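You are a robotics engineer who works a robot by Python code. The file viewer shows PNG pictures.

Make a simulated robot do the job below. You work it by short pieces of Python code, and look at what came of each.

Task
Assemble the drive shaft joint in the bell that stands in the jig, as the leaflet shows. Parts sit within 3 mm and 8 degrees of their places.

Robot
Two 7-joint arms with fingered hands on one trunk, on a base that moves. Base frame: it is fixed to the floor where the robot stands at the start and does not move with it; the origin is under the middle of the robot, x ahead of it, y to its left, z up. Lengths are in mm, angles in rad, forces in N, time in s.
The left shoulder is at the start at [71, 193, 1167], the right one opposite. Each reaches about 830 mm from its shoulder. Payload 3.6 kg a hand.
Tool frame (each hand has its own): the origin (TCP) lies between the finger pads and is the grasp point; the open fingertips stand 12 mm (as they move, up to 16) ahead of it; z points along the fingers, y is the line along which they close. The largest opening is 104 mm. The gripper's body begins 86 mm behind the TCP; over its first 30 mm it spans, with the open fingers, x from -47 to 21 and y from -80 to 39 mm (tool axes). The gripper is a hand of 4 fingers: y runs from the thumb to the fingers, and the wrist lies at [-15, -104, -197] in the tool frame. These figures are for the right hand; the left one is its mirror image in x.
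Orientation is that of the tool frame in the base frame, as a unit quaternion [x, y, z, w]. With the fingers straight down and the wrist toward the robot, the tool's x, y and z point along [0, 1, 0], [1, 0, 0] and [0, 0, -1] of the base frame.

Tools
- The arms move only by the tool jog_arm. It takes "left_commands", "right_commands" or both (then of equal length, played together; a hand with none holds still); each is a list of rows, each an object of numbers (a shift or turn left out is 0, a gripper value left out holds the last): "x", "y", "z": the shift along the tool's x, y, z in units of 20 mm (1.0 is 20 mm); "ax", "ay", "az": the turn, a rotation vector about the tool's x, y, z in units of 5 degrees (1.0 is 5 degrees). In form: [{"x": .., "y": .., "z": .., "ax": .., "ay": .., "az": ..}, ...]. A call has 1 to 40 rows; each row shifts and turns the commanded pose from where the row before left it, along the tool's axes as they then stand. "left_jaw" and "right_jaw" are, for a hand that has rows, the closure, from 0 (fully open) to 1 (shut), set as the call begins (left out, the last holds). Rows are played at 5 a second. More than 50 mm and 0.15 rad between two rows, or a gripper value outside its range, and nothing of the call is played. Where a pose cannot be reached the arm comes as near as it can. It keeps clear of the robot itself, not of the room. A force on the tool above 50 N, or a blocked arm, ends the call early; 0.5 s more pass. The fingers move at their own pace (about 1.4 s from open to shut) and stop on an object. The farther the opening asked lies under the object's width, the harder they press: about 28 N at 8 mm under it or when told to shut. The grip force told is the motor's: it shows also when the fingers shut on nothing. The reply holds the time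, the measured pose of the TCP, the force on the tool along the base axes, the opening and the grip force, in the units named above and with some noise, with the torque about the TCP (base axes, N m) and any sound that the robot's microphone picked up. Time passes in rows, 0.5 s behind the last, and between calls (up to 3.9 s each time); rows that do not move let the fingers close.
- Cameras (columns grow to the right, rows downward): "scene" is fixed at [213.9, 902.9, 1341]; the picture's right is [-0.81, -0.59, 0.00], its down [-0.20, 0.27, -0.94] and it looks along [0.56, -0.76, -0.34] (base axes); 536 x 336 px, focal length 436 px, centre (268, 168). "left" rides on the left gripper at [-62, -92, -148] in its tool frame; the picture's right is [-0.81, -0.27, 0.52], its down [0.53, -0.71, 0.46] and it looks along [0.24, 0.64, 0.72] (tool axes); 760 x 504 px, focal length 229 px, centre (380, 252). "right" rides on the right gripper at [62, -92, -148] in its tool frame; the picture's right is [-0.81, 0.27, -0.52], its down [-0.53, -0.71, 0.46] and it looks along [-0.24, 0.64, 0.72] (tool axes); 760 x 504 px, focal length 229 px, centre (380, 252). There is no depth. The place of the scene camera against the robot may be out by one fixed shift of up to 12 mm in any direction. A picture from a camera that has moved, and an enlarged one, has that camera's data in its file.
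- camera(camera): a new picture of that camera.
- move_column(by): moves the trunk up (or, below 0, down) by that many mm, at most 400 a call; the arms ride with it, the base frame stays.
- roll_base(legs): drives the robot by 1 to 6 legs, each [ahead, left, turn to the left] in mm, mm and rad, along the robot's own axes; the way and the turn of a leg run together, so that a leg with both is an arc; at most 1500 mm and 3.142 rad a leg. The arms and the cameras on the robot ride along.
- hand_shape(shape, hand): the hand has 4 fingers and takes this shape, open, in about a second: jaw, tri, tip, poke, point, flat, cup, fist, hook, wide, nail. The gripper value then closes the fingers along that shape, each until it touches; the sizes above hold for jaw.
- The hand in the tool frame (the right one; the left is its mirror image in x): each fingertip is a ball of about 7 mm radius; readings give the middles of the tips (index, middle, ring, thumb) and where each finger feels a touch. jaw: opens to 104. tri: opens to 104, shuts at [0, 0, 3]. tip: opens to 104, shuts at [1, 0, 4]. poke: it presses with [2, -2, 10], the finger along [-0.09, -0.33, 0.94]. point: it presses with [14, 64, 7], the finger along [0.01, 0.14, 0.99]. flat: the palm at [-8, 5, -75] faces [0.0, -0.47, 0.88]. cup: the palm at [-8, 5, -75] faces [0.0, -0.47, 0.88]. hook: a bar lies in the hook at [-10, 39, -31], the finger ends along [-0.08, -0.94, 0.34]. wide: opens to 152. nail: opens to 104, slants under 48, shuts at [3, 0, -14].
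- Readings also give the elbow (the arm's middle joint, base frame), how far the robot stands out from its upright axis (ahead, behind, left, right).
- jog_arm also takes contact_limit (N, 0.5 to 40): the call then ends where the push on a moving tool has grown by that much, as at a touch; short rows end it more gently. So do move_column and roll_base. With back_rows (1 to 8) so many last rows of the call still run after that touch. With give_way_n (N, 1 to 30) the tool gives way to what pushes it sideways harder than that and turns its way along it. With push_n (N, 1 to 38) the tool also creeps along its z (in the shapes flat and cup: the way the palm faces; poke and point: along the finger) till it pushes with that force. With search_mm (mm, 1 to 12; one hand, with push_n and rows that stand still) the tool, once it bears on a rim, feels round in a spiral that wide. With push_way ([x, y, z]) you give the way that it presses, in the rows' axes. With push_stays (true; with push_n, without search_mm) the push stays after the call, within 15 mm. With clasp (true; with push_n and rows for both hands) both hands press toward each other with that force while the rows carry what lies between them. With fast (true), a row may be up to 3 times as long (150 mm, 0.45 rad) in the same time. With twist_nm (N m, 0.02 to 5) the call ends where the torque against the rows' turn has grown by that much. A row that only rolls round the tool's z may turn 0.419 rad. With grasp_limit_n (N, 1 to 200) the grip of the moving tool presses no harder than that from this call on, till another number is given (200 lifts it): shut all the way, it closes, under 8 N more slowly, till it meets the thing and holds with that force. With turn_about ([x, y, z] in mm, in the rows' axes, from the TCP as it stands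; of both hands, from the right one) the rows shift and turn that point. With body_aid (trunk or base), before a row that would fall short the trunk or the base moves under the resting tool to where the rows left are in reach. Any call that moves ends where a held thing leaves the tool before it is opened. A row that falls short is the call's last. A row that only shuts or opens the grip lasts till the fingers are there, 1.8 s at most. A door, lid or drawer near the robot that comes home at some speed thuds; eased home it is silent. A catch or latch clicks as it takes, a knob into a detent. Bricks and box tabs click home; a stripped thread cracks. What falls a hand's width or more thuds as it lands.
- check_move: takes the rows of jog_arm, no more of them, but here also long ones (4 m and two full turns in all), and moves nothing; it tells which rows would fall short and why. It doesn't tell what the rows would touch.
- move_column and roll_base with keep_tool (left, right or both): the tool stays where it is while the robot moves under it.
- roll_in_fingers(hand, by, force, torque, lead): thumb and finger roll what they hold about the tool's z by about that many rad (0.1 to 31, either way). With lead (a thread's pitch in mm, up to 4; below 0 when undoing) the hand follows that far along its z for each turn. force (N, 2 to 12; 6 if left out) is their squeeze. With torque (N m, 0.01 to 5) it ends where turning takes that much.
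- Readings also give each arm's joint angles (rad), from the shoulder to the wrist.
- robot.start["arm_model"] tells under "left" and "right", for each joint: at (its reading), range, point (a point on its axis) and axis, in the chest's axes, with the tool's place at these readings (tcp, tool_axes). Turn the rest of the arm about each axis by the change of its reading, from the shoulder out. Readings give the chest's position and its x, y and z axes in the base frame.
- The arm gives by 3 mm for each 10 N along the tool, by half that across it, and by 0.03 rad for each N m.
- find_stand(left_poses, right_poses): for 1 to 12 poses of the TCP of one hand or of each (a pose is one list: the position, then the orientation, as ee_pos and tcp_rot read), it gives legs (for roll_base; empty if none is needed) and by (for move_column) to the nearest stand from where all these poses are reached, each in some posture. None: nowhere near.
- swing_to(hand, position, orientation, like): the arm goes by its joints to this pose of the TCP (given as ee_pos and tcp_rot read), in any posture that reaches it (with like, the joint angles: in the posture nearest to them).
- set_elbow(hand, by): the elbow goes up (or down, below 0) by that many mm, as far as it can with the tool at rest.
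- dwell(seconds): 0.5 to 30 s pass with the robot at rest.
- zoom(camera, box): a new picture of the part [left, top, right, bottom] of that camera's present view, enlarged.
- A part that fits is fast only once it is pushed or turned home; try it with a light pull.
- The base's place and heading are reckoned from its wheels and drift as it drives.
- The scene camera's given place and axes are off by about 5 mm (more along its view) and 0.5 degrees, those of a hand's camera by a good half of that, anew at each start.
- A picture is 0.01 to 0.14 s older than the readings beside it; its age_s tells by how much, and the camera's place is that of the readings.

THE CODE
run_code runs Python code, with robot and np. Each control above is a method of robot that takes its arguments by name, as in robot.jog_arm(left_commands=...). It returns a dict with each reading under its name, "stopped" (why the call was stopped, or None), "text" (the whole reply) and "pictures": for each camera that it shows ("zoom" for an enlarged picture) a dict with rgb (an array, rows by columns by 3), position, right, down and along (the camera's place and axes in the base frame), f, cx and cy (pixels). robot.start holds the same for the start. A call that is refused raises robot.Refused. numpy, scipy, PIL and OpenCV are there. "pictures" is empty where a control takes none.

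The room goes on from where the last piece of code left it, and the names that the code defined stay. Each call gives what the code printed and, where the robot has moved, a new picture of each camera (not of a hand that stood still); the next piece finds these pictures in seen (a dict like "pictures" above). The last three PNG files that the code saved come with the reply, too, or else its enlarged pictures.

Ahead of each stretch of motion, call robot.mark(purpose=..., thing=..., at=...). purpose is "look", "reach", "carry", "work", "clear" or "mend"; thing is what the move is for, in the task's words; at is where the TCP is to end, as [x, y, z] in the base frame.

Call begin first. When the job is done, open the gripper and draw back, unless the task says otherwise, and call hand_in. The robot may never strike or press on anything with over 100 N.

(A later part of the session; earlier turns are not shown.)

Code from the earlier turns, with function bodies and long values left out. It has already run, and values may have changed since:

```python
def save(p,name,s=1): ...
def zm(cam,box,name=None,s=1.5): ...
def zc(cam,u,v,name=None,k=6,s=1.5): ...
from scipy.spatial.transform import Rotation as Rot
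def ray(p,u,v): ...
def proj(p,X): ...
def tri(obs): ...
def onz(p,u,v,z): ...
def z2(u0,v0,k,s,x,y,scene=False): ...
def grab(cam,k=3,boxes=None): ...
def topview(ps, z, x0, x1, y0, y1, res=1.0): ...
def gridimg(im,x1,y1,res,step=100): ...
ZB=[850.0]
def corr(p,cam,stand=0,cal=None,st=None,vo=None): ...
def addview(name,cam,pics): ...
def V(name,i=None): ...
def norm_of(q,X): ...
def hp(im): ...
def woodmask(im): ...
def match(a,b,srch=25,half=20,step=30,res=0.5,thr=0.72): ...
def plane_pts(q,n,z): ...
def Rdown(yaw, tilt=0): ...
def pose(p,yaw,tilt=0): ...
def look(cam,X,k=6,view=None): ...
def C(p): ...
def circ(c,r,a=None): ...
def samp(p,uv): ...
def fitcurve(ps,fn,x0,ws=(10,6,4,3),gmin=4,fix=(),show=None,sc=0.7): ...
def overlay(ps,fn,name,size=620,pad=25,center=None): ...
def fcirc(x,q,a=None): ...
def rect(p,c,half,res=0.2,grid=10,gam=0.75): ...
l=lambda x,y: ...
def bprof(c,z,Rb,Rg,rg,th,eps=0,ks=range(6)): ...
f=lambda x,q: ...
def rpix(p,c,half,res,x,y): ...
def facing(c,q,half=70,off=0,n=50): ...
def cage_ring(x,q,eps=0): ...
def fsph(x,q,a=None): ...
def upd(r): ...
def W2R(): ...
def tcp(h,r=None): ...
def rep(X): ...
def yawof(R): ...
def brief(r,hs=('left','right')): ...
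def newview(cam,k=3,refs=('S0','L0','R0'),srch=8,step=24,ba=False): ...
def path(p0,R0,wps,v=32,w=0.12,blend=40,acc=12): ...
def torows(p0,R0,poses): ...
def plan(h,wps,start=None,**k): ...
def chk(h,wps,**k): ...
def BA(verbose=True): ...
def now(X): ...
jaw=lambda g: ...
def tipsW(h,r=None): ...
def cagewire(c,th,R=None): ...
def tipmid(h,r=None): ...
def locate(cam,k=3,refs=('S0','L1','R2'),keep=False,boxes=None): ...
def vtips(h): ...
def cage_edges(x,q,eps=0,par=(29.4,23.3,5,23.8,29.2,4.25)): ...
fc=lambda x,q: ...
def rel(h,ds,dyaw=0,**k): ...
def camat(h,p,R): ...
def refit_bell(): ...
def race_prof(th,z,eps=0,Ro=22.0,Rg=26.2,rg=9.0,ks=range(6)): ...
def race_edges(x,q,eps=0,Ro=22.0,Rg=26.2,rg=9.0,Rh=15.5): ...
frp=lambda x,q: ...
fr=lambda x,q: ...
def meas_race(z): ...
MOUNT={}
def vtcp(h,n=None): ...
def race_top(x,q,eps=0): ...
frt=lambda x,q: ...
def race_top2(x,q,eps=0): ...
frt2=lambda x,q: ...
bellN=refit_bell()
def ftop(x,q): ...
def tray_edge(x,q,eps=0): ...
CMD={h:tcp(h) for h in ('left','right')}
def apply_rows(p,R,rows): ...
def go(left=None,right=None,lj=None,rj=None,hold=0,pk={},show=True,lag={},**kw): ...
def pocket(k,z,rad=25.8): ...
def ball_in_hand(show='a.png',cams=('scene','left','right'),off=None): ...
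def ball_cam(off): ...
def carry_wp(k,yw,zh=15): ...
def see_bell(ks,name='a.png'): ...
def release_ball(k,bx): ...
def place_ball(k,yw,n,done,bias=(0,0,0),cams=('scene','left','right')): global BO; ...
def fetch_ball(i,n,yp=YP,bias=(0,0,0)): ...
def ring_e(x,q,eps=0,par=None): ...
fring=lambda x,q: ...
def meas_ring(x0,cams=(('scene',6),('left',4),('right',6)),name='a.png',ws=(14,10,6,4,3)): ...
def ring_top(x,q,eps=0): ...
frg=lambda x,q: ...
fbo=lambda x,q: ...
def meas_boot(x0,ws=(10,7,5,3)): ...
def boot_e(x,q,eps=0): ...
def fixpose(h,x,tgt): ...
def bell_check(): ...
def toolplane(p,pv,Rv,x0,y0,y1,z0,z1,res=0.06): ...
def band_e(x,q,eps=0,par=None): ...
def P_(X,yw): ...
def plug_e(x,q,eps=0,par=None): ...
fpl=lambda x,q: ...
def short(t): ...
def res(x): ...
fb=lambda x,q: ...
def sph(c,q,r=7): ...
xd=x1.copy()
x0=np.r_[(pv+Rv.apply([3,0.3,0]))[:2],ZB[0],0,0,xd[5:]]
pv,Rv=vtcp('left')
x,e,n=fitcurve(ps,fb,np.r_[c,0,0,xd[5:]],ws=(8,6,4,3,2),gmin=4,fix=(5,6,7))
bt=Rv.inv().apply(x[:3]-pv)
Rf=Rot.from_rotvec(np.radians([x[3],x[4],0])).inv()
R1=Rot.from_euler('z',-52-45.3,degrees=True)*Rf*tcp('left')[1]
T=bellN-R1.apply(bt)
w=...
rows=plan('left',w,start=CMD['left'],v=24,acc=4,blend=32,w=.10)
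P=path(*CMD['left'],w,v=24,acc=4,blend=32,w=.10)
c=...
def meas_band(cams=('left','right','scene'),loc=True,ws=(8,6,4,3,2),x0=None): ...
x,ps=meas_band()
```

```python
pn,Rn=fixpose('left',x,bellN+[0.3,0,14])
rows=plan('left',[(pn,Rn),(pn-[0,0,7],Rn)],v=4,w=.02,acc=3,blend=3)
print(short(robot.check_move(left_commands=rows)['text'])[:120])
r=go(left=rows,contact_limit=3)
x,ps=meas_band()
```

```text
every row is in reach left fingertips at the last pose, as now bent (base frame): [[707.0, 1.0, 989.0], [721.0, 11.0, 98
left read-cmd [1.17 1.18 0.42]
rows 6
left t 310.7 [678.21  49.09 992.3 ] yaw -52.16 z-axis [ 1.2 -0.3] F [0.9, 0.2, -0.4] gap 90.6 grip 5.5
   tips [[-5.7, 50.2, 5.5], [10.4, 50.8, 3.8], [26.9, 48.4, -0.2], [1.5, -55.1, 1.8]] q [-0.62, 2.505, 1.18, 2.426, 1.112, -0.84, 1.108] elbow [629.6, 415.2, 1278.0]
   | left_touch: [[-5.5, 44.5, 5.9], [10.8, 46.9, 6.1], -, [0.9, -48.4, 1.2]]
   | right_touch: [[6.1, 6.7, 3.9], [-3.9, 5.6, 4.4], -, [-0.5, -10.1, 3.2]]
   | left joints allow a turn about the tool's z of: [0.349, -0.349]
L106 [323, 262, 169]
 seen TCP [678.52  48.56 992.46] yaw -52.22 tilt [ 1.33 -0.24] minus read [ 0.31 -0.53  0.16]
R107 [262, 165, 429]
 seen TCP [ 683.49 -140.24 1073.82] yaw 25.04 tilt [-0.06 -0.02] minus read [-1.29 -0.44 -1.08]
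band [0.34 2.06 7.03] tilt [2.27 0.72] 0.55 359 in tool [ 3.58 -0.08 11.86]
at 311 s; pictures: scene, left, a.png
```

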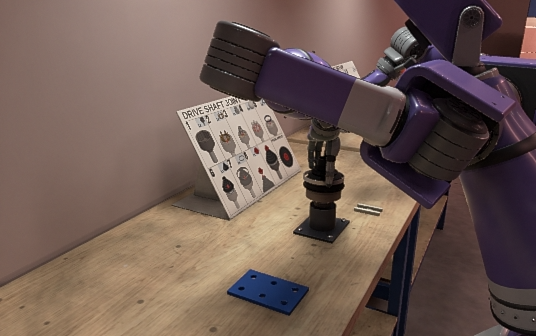

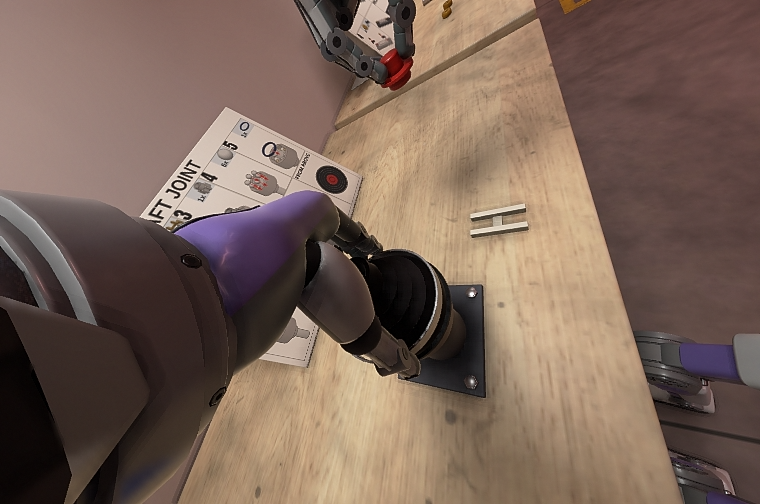

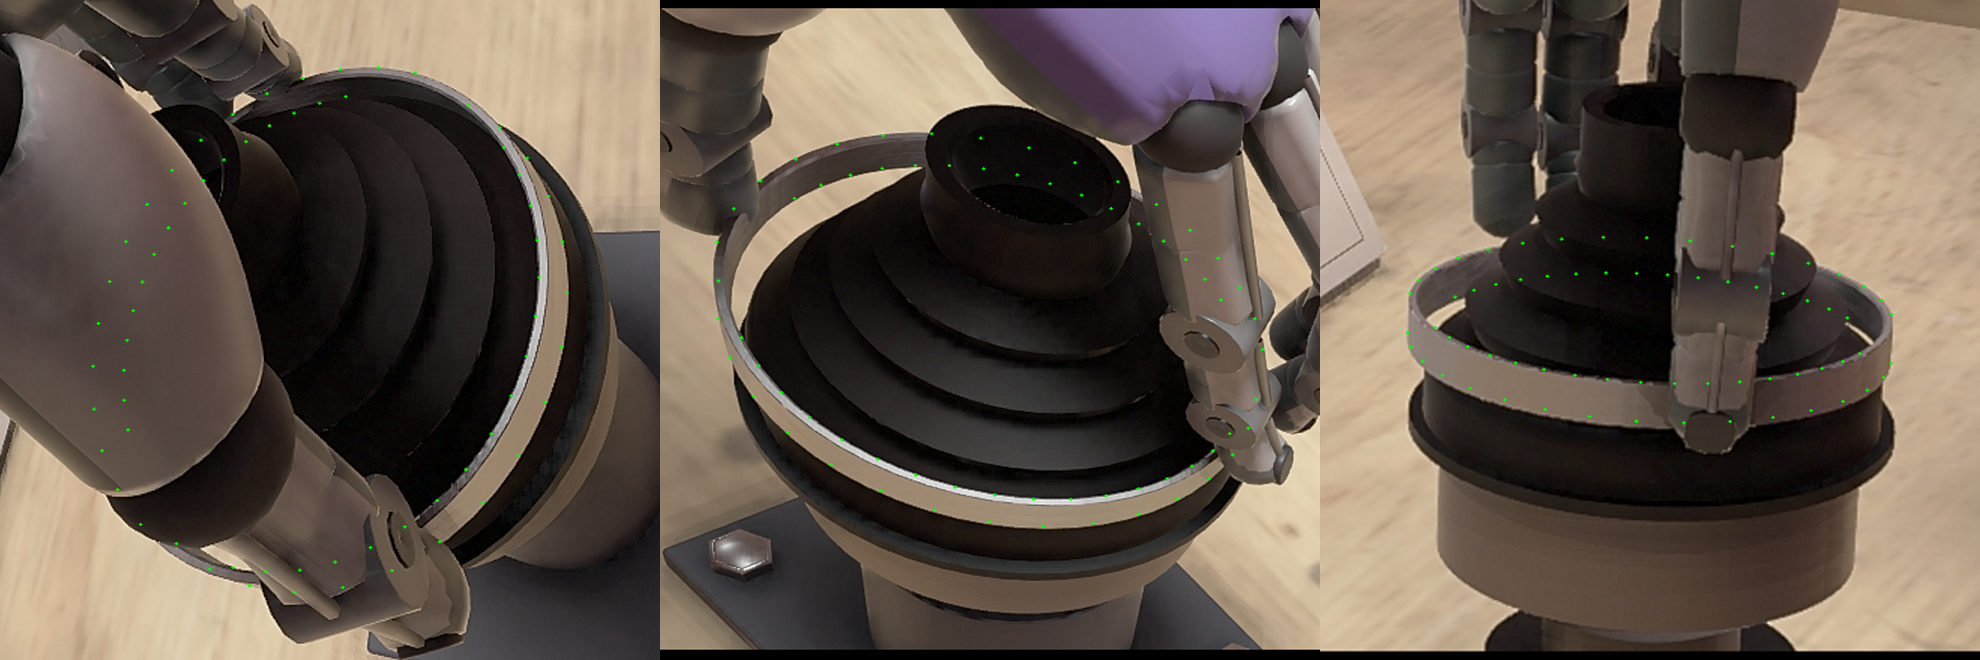

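```python
robot.mark(purpose='work',thing='clamp band',at=rep(bellN+[-3,-2,1.5]))
pn,Rn=fixpose('left',x,bellN+[0.4,-0.1,4])
rows=plan('left',[(pn,Rn),(pn-[0,0,17],Rn)],v=3,w=.02,acc=3,blend=1)
r=go(left=rows,contact_limit=5)
x,ps=meas_band()
```

```text
left read-cmd [ 0.77 -0.39  7.91]
rows 9
STOPPED: stopped in row 9 (left hand): the force on the tool changed by as much as was asked; the commanded pose now lies on the row's line, as far along as the tool got
left t 312.9 [678.11  46.09 979.9 ] yaw -52.27 z-axis [ 2.2 -2.6] F [-0.1, 1.5, 1.8] gap 91.2 grip 5.8
   tips [[-5.1, 49.7, 4.4], [10.4, 50.8, 3.8], [26.9, 48.4, -0.2], [0.1, -54.7, 2.4]] q [-0.682, 2.484, 1.162, 2.447, 0.976, -0.826, 1.169] elbow [631.2, 420.7, 1259.7]
   | left_touch: [[-4.7, 46.2, 6.5], [11.1, 45.6, 6.2], -, [0.6, -48.7, 2.0]]
   | right_touch: [[6.7, 6.8, 4.3], [-5.8, 6.4, 3.9], -, [-0.5, -9.2, 3.0]]
   | left joints allow a turn about the tool's z of: [0.349, -0.349]
   | heard: snap
   | stopped in row 9 (left hand): the force on the tool changed by as much as was asked; the commanded pose now lies on the row's line, as far along as the tool got
L108 [288, 225, 136]
 seen TCP [678.09  46.77 978.29] yaw -52.30 tilt [ 2.13 -2.63] minus read [-0.02  0.69 -1.61]
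R109 [280, 173, 449]
 seen TCP [ 683.3  -140.08 1073.81] yaw 25.05 tilt [-0.07 -0.04] minus read [-1.38 -0.38 -0.99]
band [ 0.09 -0.14 -7.64] tilt [-0.    0.37] 0.54 318 in tool [ 3.64 -0.17 12.32]
at 313 s; pictures: scene, left, a.png
```

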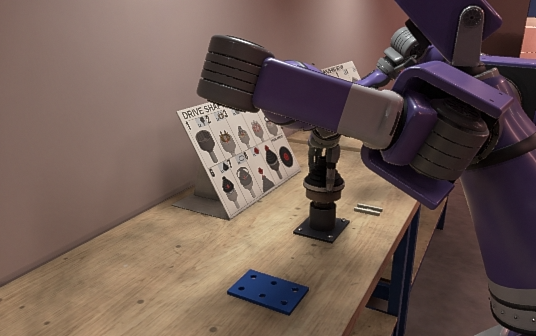

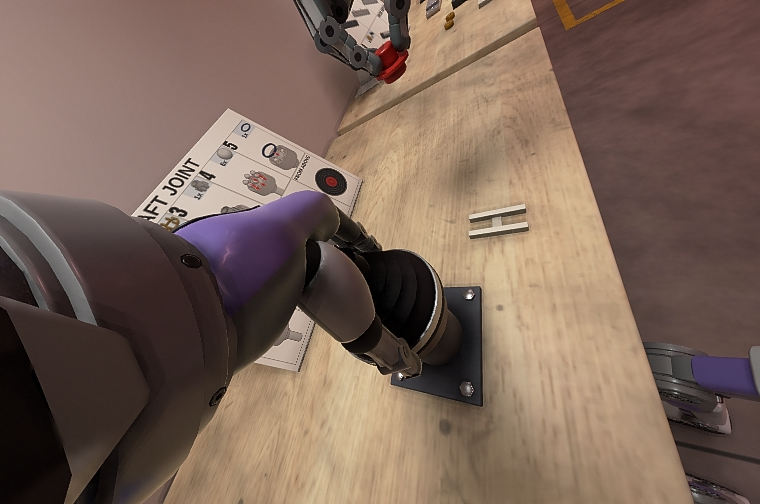

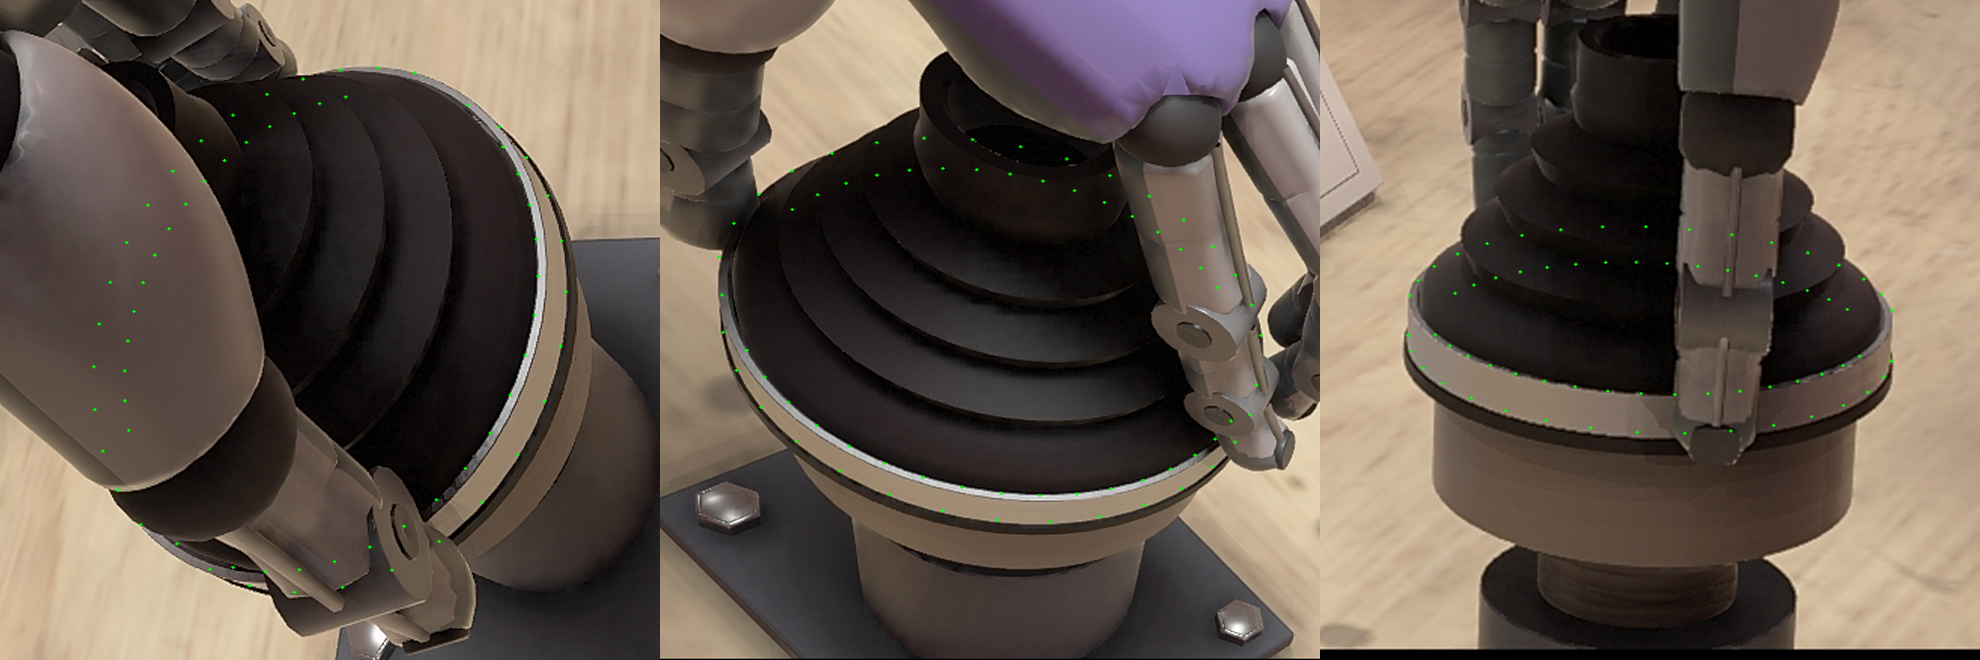

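```python
def campix(h,p,R,X):
    t,Rm=MOUNT[h];o=p+R.apply(t);v=(R*Rm).inv().apply(np.array(X)-o);return np.round([380+228.8*v[0]/v[2],252+228.8*v[1]/v[2],np.linalg.norm(v)])
for P_w,yw in (([700,250,1070],-45),([700,230,1075],-50),([690,260,1075],-50),([720,230,1070],-55)):
    P_w=np.array(P_w,float)
    print(P_w,yw,[campix('left',P_w,Rdown(yw),bellN+[0,0,z]) for z in (-10,56,100)])
    p,R=CMD['left']
    print('   ',short(robot.check_move(left_commands=plan('left',[(p+[0,0,90],R),(P_w,Rdown(yw))],v=150,w=.5,acc=150,blend=0))['text'])[:100])
# plug in hand, two views
pv,Rv=vtcp('right');c=pv+Rv.apply([-1.4,1.2,23.6])
ps=[look('right',c+[0,0,12],6),look('left',c+[0,0,12],6)]
xq,e,n=fitcurve(ps,fpl,[*c,0,0],ws=(12,8,5,3),gmin=4);print(xq,e,n,'in tool',Rv.inv().apply(xq[:3]-pv))
overlay(ps,lambda q:[fpl(xq,q)[0]],'a.png',800,40)
```

```text
[ 700.  250. 1070.] -45 [array([491., 183., 350.]), array([482., 143., 305.]), array([473., 107., 280.])]
    every row is in reach left fingertips at the last pose, as now bent (base frame): [[733.0, 210.0, 10
[ 700.  230. 1075.] -50 [array([476., 197., 346.]), array([464., 161., 300.]), array([453., 129., 274.])]
    every row is in reach left fingertips at the last pose, as now bent (base frame): [[730.0, 187.0, 10
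[ 690.  260. 1075.] -50 [array([472., 181., 368.]), array([460., 144., 325.]), array([450., 112., 301.])]
    every row is in reach left fingertips at the last pose, as now bent (base frame): [[720.0, 217.0, 10
[ 720.  230. 1070.] -55 [array([479., 193., 343.]), array([467., 155., 297.]), array([456., 122., 272.])]
    every row is in reach left fingertips at the last pose, as now bent (base frame): [[746.0, 185.0, 10
[ 684.37 -140.05 1049.92   -1.38   -1.13] 0.51 209 in tool [-0.42  1.01 23.89]
at 313 s; pictures: scene, a.png
```

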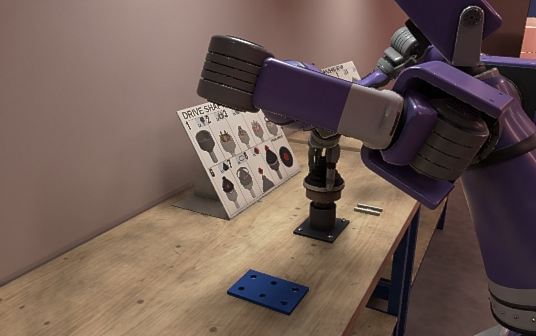

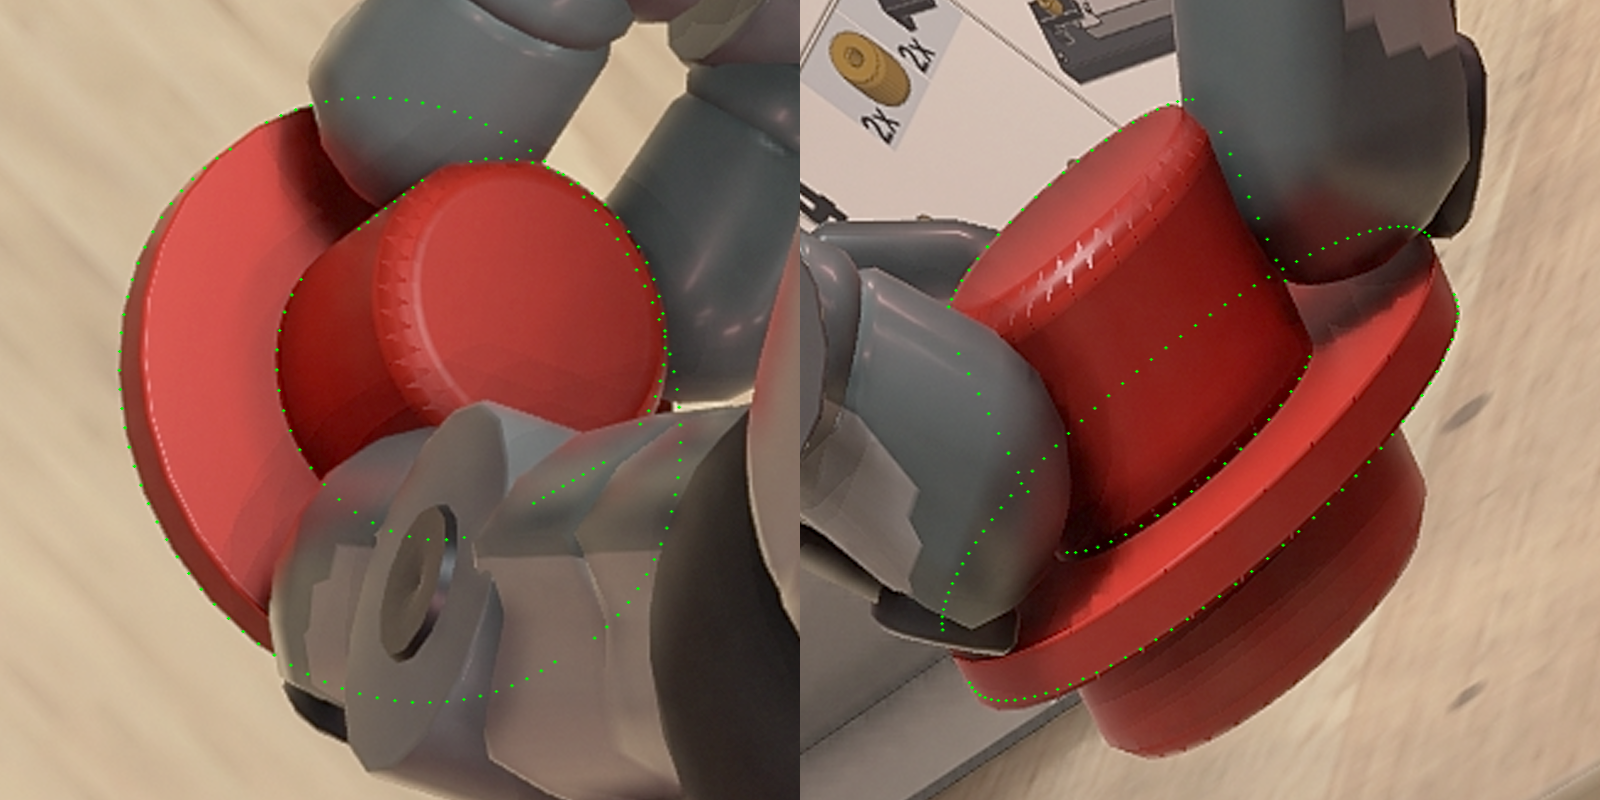

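```python
pt=Rv.inv().apply(xq[:3]-pv);Rpl=Rot.from_rotvec(np.radians([xq[3],xq[4],0]))
P_w=np.array([700,250,1072.])
robot.mark(purpose='clear',thing='clamp band',at=rep(P_w))
p,R=CMD['left']
w=[(p+[0,0.5,94],R),(P_w,Rdown(-45))]
rows=plan('left',w,start=CMD['left'],v=22,acc=5,blend=22,w=.1)
for p_,R_ in path(p,R,w,v=22,acc=5,blend=22,w=.1)[:9]: print(np.round(p_-p),end=' ')
r=go(left=[{'x':0}]*3+rows,lj=0)
locate('left',refs=('S0','L1','L98'));locate('right',refs=('S0','L1','R99'))
xb_=meas_boot([*(bellN-[0,0,12]),0,0],ws=(5,3,2))
ps=[look(cm,bellN+[0,0,-4],{'left':5,'right':5,'scene':6}[cm]) for cm in ('left','right','scene')]
def band_o(x,q,eps=0):
    c=np.array(x[:3]);R=Rot.from_rotvec(np.radians([x[3],x[4],0]));ql={'position':R.inv().apply(q['position']-c)};o=[0,0]
    return R.apply(np.concatenate([circ([0,0,0],x[6],facing(o,ql,75)+eps),circ([0,0,x[5]],x[7],facing(o,ql,75)+eps)]))+c
fbo2=lambda x,q:(band_o(x,q),band_o(x,q,.01))
x,e,n=fitcurve(ps,fbo2,[*(bellN+[0,0,-9]),0,0,8,48,46],ws=(5,3,2),fix=(6,7));print('band',x[:3]-bellN,x[3:],e,n)
overlay(ps,lambda q:[band_o(x,q)[::4]],'b.png',660,35)
```

```text
[0. 0. 3.] [ 0.  0. 12.] [ 0.  0. 25.] [ 0.  0. 43.] [ 0.  0. 64.] [ 0.  3. 84.] [ 2. 15. 93.] [ 4. 35. 94.] [ 6. 56. 93.] left read-cmd [-0.9   1.14 -1.2 ]
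rows 21
left t 318.5 [ 699.1   251.14 1070.8 ] yaw -44.83 z-axis [0. 0.] F [0.8, 0.7, -0.3] gap 99.0 grip 0.0
   tips [[-6.2, 54.6, 3.7], [11.6, 58.1, 4.2], [26.1, 58.5, -0.1], [0.0, -59.8, 0.9]] q [-0.333, 1.763, 1.148, 2.351, 1.766, -1.066, 0.206] elbow [453.2, 551.2, 1219.5]
   | right_touch: [[5.1, 7.3, 3.9], [-4.6, 6.0, 4.3], -, [-0.4, -9.5, 3.3]]
   | left joints allow a turn about the tool's z of: [3.316, -0.524]
L110 [461, 294, 278]
 seen TCP [ 699.63  250.85 1070.03] yaw -44.92 tilt [-0.07  0.03] minus read [ 0.53 -0.29 -0.77]
R111 [473, 289, 679]
 seen TCP [ 683.44 -140.28 1073.8 ] yaw 25.05 tilt [-0.06 -0.02] minus read [-1.34 -0.48 -1.  ]
boot [  0.47  -0.11 -12.06] tilt [ 0.04 -0.06] 0.01 423
band [ 0.44 -0.03 -8.38] [ 0.21 -0.07  8.15 48.   46.  ] 0.28 266
at 319 s; pictures: scene, left, a.png, b.png
```

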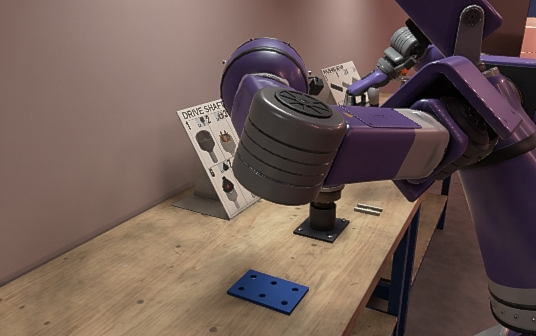

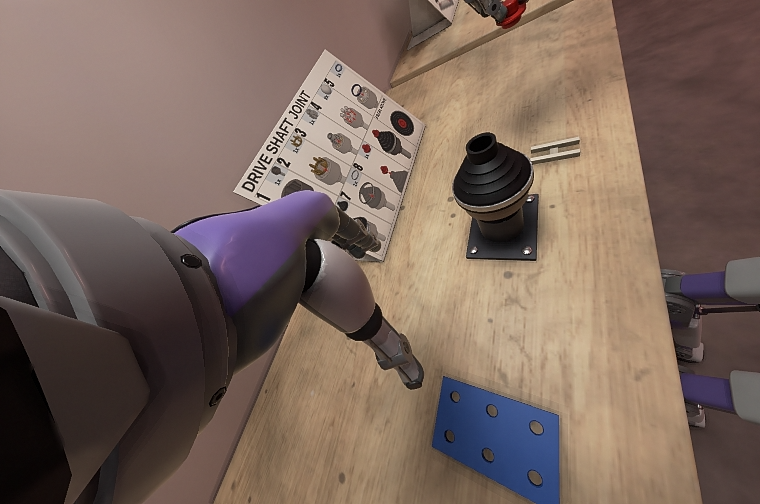

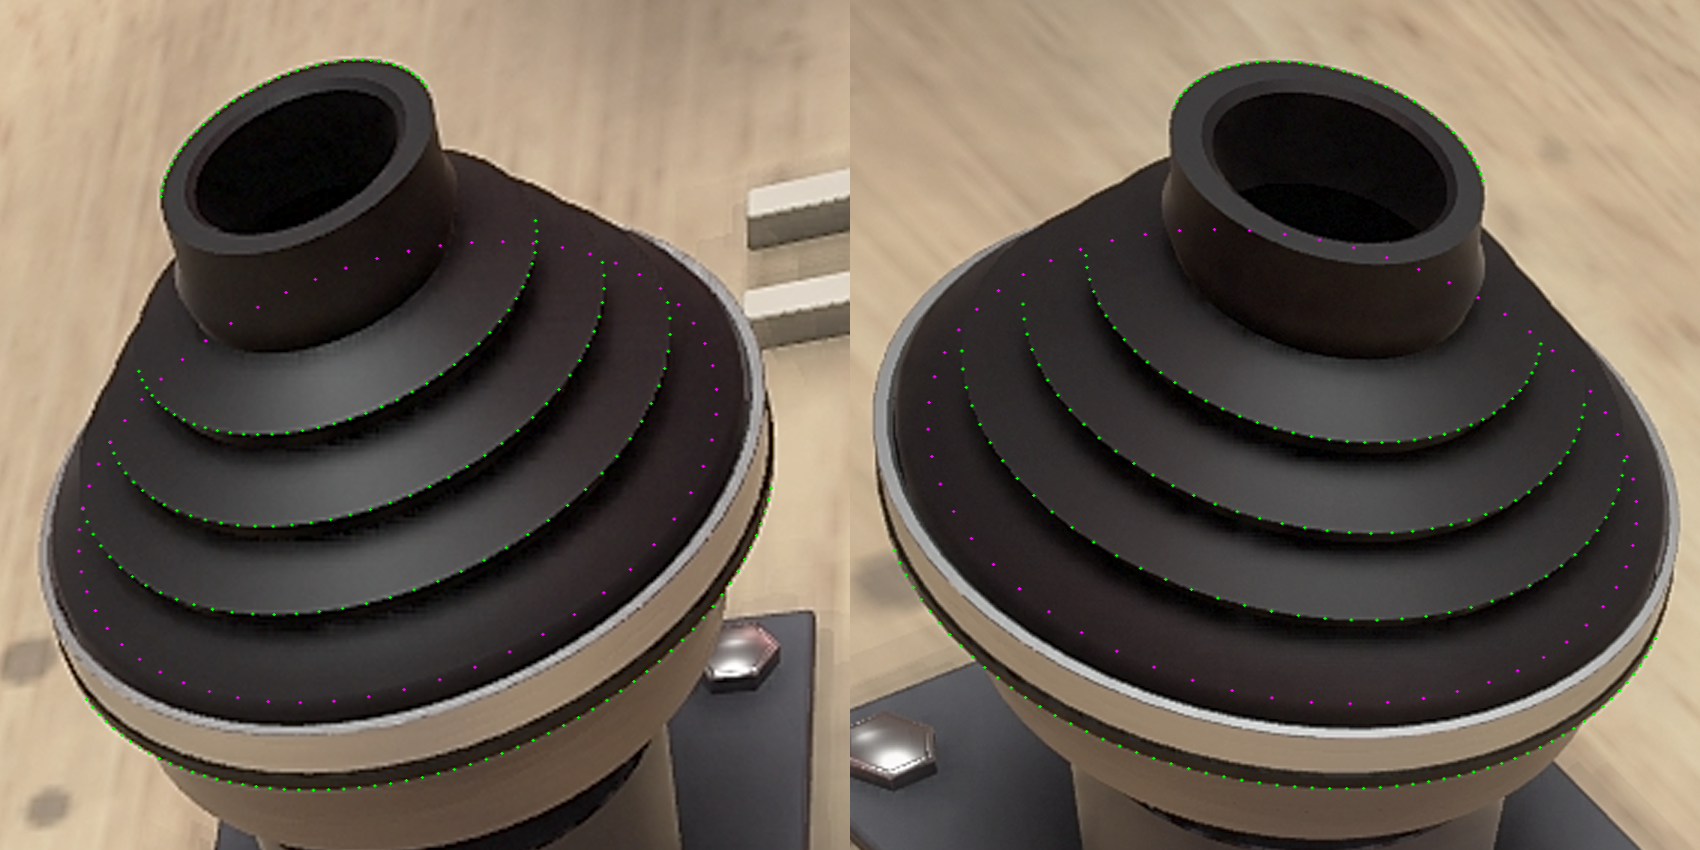

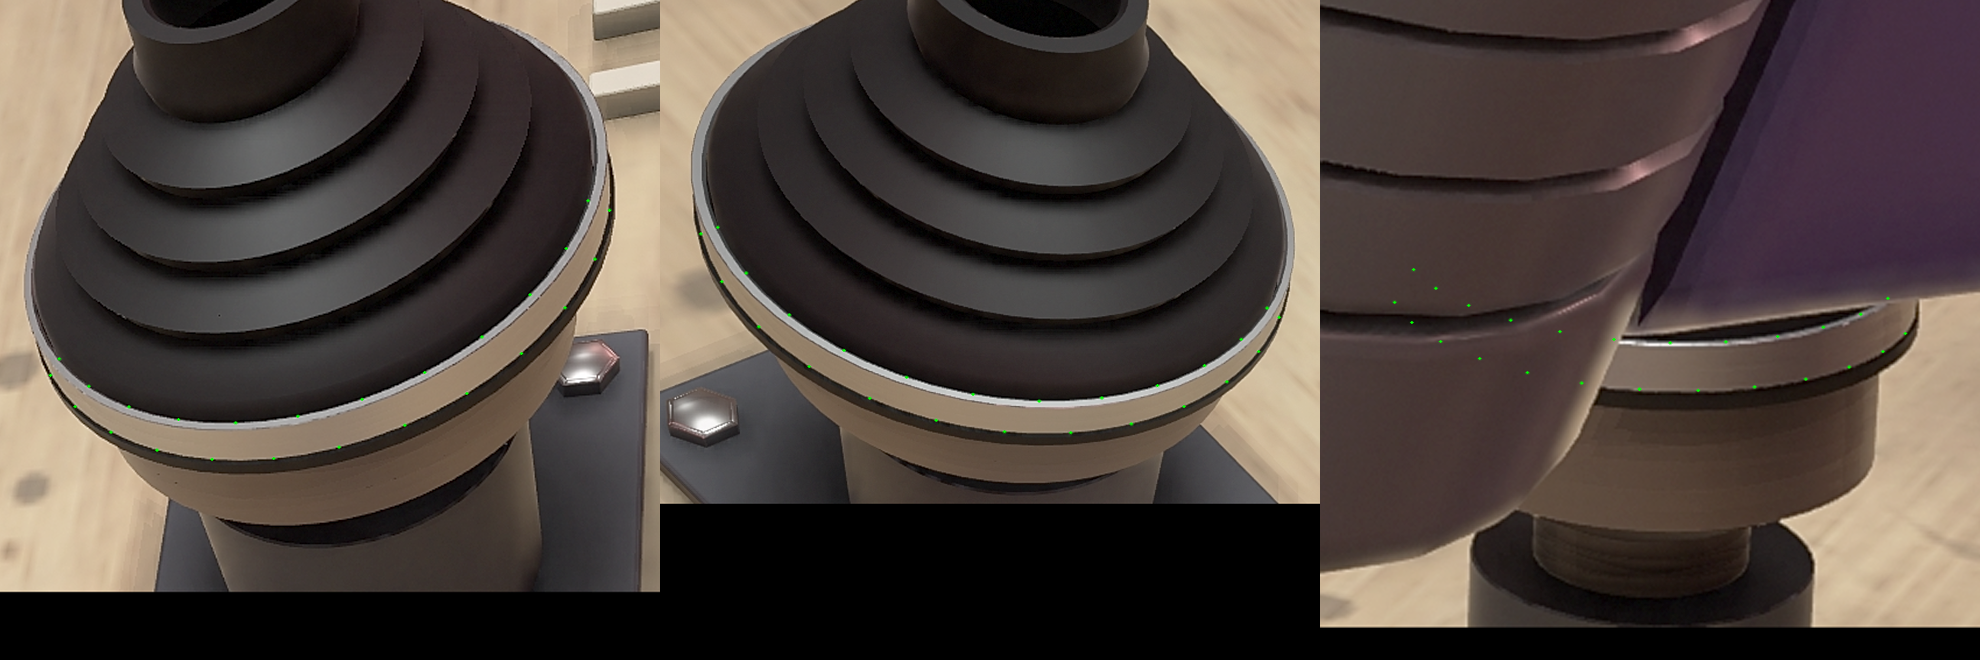

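```python
NK=xb_[:3]+[0,0,68]
pv,Rv=vtcp('right');p,R=CMD['right']
R1=Rpl.inv()*R;Rv1=Rpl.inv()*Rv
T=NK+[0,0,6]-Rv1.apply(pt)+(p-pv)
robot.mark(purpose='carry',thing='red plug',at=rep(T-[0,0,14]))
r=go(right=[(T+[0,0,14],R1),(T,R1)],pk=dict(v=24,acc=5,blend=14,w=.1))
def meas_plug():
    locate('left',refs=('S0','L1','L98'));locate('right',refs=('S0','L1','R99'))
    pv,Rv=vtcp('right');c=pv+Rv.apply(pt)
    ps=[look('right',c+[0,0,10],6),look('left',c+[0,0,10],6)]
    x,e,n=fitcurve(ps,fpl,[*c,0,0],ws=(10,7,5,3),gmin=4);print('plug',x[:3]-NK,'tilt',x[3:],e,n,'in tool',Rv.inv().apply(x[:3]-pv))
    overlay(ps,lambda q:[fpl(x,q)[0],circ(NK,16)[::3]],'a.png',800,40);return x
xq=meas_plug()
```

```text
right read-cmd [-1.44  0.83 -0.97]
rows 13
right t 321.4 [ 681.2    49.49 1059.5 ] yaw 24.90 z-axis [-1.   1.6] F [0.2, -0.4, -0.3] gap 9.4 grip 5.1
   tips [[8.1, 10.9, 3.9], [-9.5, 9.6, 3.9], [-25.4, -5.0, -65.8], [-0.4, -14.4, 2.8]] q [2.187, 0.627, -1.288, 2.433, -1.862, 1.573, -1.77] elbow [647.8, -297.0, 1204.9]
   | right_touch: [[6.2, 7.1, 4.3], [-5.4, 6.3, 4.2], -, [-1.3, -9.2, 3.1]]
   | right joints allow a turn about the tool's z of: [5.236, -0.873]
L112 [358, 224, 218]
 seen TCP [ 699.83  250.54 1070.15] yaw -44.91 tilt [-0.05  0.05] minus read [ 0.63 -0.3  -0.75]
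R113 [402, 439, 466]
 seen TCP [ 680.79   48.52 1059.81] yaw 24.93 tilt [-1.08  1.55] minus read [-0.42 -0.98  0.31]
plug [-0.58  0.82  6.23] tilt [1.77 1.75] 0.56 213 in tool [-0.1   0.81 24.02]
at 321 s; pictures: scene, right, a.png
```

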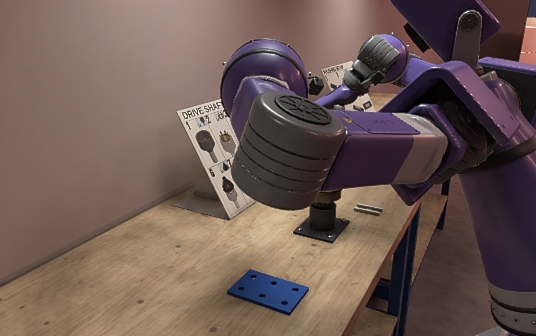

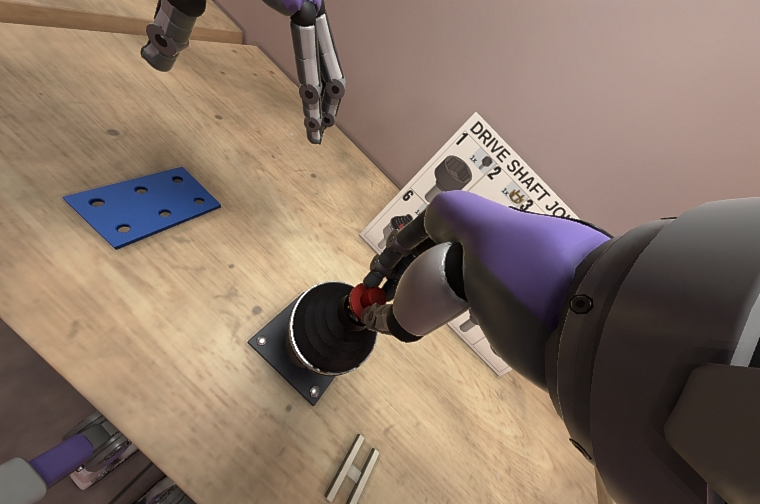

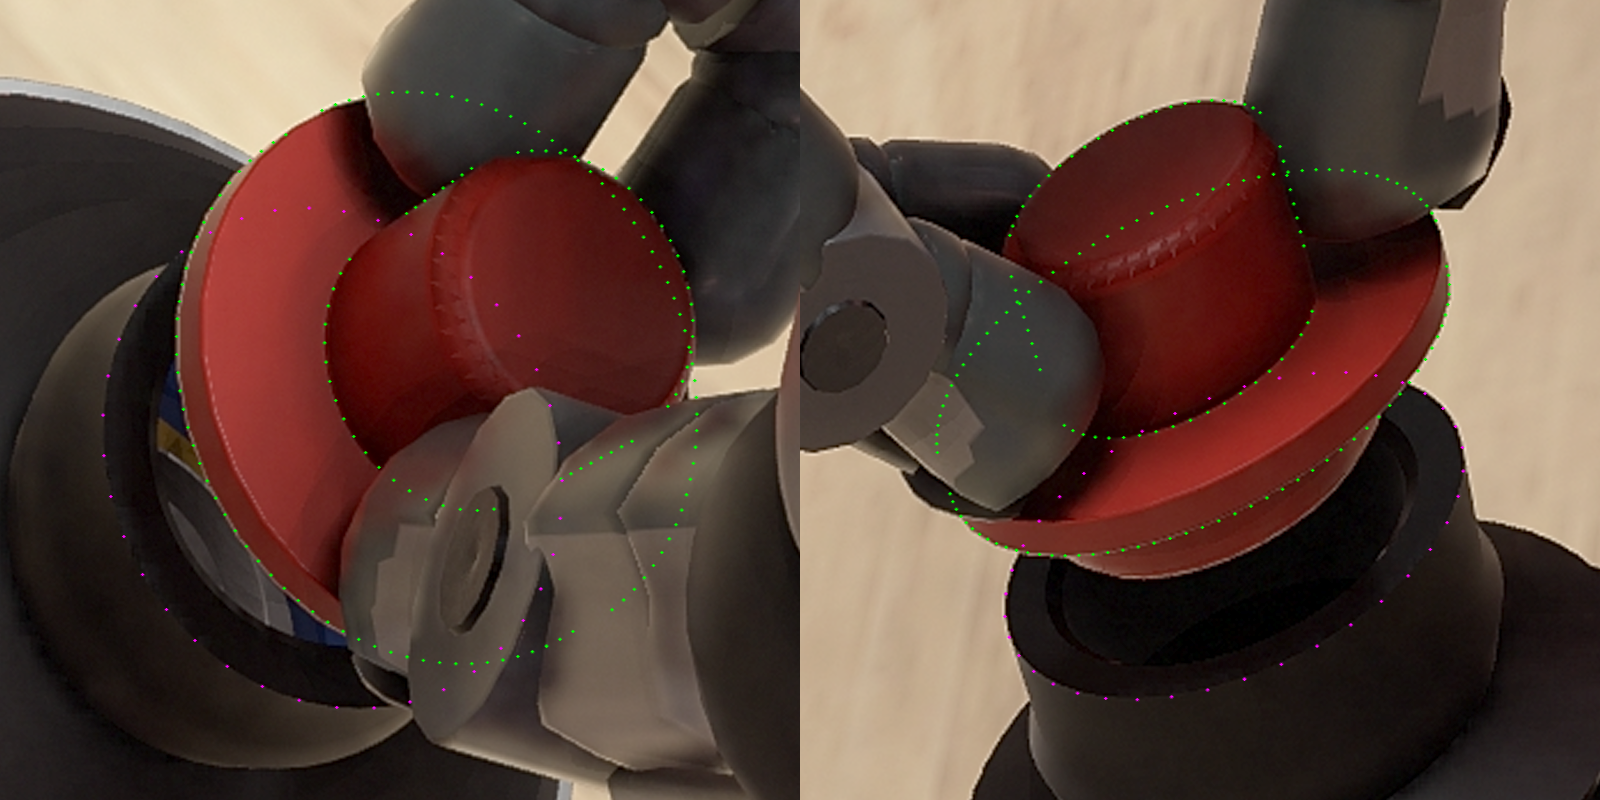

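```python
robot.mark(purpose='work',thing='red plug',at=rep(NK+[0,0,16]))
xh=xq.copy();xh[3:5]*=0.6
pn,Rn=fixpose('right',xh,NK+[0,0,2.5])
rows=plan('right',[(pn,Rn),(pn-[0,0,14],Rn)],v=2.6,w=.02,acc=3,blend=1)
r=go(right=rows,contact_limit=5)
xq=meas_plug()
```

```text
right read-cmd [0.3  0.05 3.4 ]
rows 8
STOPPED: stopped in row 8 (right hand): the force on the tool changed by as much as was asked; the commanded pose now lies on the row's line, as far along as the tool got
right t 323.7 [ 682.71   48.5  1045.9 ] yaw 24.89 z-axis [-0.2  0.5] F [-0.7, 0.1, 1.8] gap 10.3 grip 7.9
   tips [[8.1, 10.9, 3.9], [-9.4, 9.2, 2.9], [-25.4, -5.0, -65.8], [0.2, -14.7, 3.4]] q [2.166, 0.614, -1.323, 2.452, -1.92, 1.581, -1.754] elbow [650.7, -291.8, 1198.3]
   | right_touch: [[5.5, 9.5, 7.3], [-5.3, 6.1, 3.2], -, [0.0, -10.3, 3.0]]
   | right joints allow a turn about the tool's z of: [5.236, -0.873]
   | heard: snap
   | stopped in row 8 (right hand): the force on the tool changed by as much as was asked; the commanded pose now lies on the row's line, as far along as the tool got
L114 [357, 222, 218]
 seen TCP [ 699.51  250.59 1070.21] yaw -44.90 tilt [-0.04  0.05] minus read [ 0.61 -0.25 -0.79]
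R115 [414, 442, 481]
 seen TCP [ 680.75   48.58 1045.97] yaw 24.90 tilt [-0.22  0.56] minus read [-1.96  0.08  0.07]
plug [ 0.16 -0.05 -7.67] tilt [-0.71 -0.97] 0.48 208 in tool [-0.75  0.98 24.06]
at 324 s; pictures: scene, right, a.png
```

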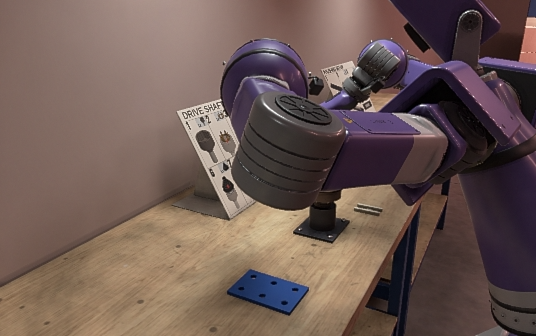

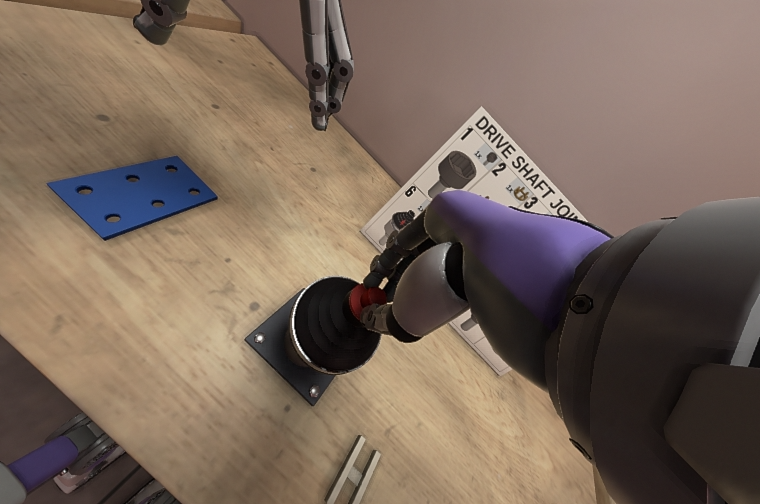

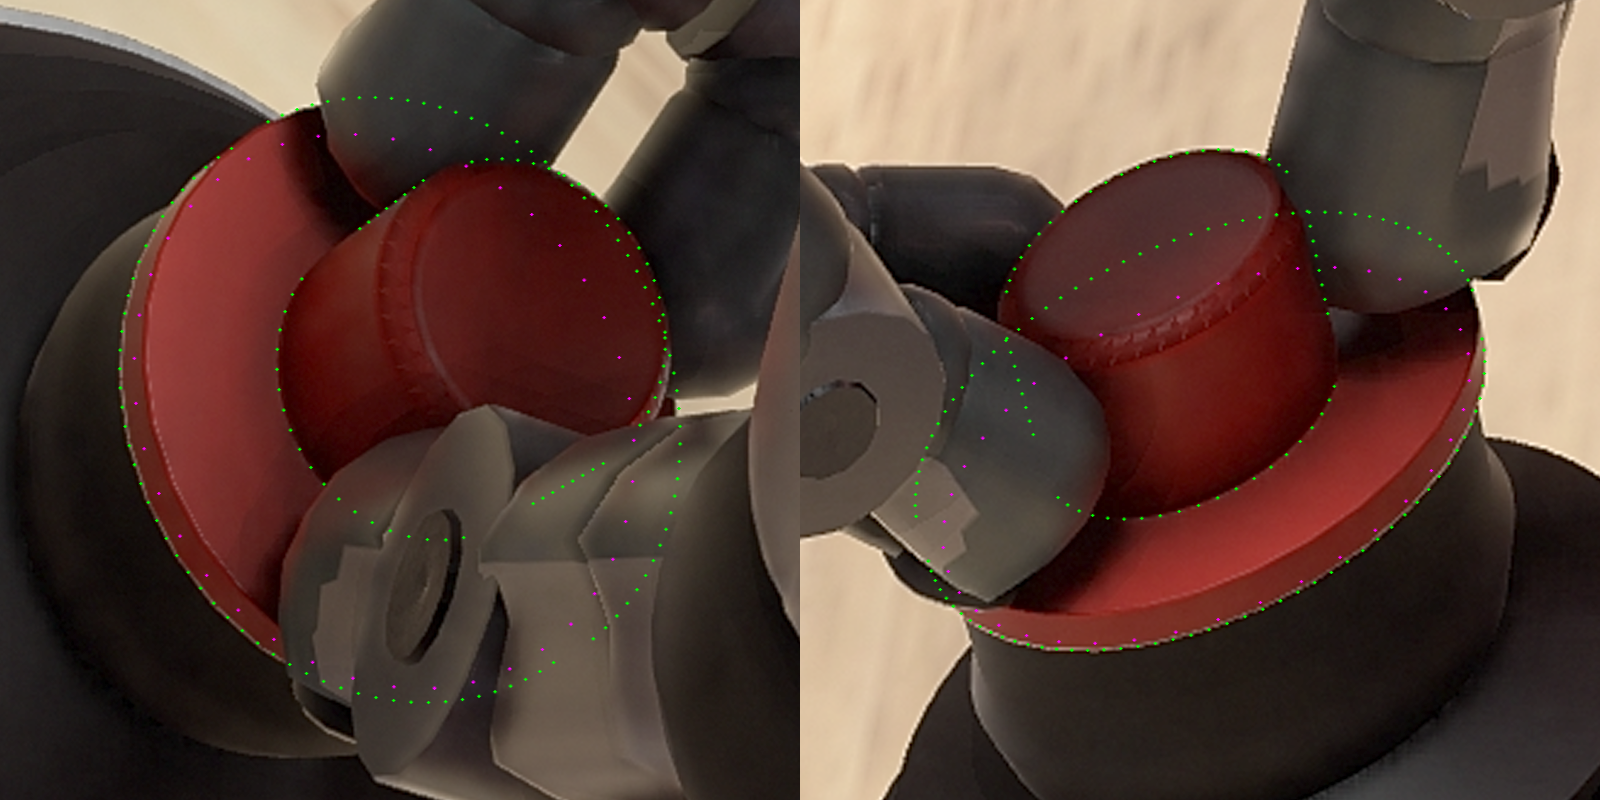

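```python
P_r=np.array([675,-150,1105.])
robot.mark(purpose='clear',thing='red plug',at=rep(P_r))
p,R=CMD['right']
rows=plan('right',[(p+[0,0,55],R),(P_r,Rdown(25))],start=CMD['right'],v=22,acc=5,blend=20,w=.1)
r=go(right=[{'x':0}]*4+rows,rj=0.0)
locate('left',refs=('S0','L1','L98'));locate('right',refs=('S0','L1','R99'))
ps=[look('right',NK+[0,0,4],6),look('left',NK+[0,0,4],6)]
x,e,n=fitcurve(ps,fpl,[*(NK-[0,0,8]),0,0],ws=(6,4,3),gmin=4);print('plug',x[:3]-NK,'tilt',x[3:],e,n)
xb2=meas_boot([*(bellN-[0,0,12]),0,0],ws=(4,3,2))
ps=[look(cm,bellN+[0,0,12],3.6) for cm in ('left','right')]
x,e,n=fitcurve(ps,fbo2,[*(bellN+[0,0,-8.5]),0,0,8,48,46],ws=(4,3,2),fix=(6,7));print('band',x[:3]-bellN,x[3:],e,n)
save(np.concatenate([p['rgb'] for p in ps],1),'b.png')
```

```text
right read-cmd [0.9  0.98 0.8 ]
rows 20
right t 332.8 [ 675.9  -149.02 1105.8 ] yaw 24.89 z-axis [0.2 0. ] F [-0.4, -0.3, 0.5] gap 99.1 grip 0.1
   tips [[8.0, 58.6, 2.3], [-9.6, 59.2, 4.3], [-25.1, -7.1, -56.1], [0.2, -59.4, 2.2]] q [2.149, 1.401, -1.011, 2.45, -1.456, 1.442, -2.475] elbow [455.3, -440.4, 1181.6]
   | right joints allow a turn about the tool's z of: [0.175, -0.349]
L116 [462, 294, 277]
 seen TCP [ 699.79  250.57 1070.13] yaw -44.90 tilt [-0.05  0.04] minus read [ 0.59 -0.27 -0.77]
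R117 [464, 355, 606]
 seen TCP [ 673.68 -149.85 1105.53] yaw 24.95 tilt [0.05 0.17] minus read [-2.23 -0.83 -0.27]
plug [-0.   -0.08 -7.81] tilt [-0.25 -0.4 ] 0.3 285
boot [  0.47  -0.09 -12.08] tilt [ 0.07 -0.06] 0.02 370
band [ 0.16 -0.07 -8.37] [ 0.14  0.54  8.05 48.   46.  ] 0.23 197
at 333 s; pictures: scene, right, a.png, b.png
```

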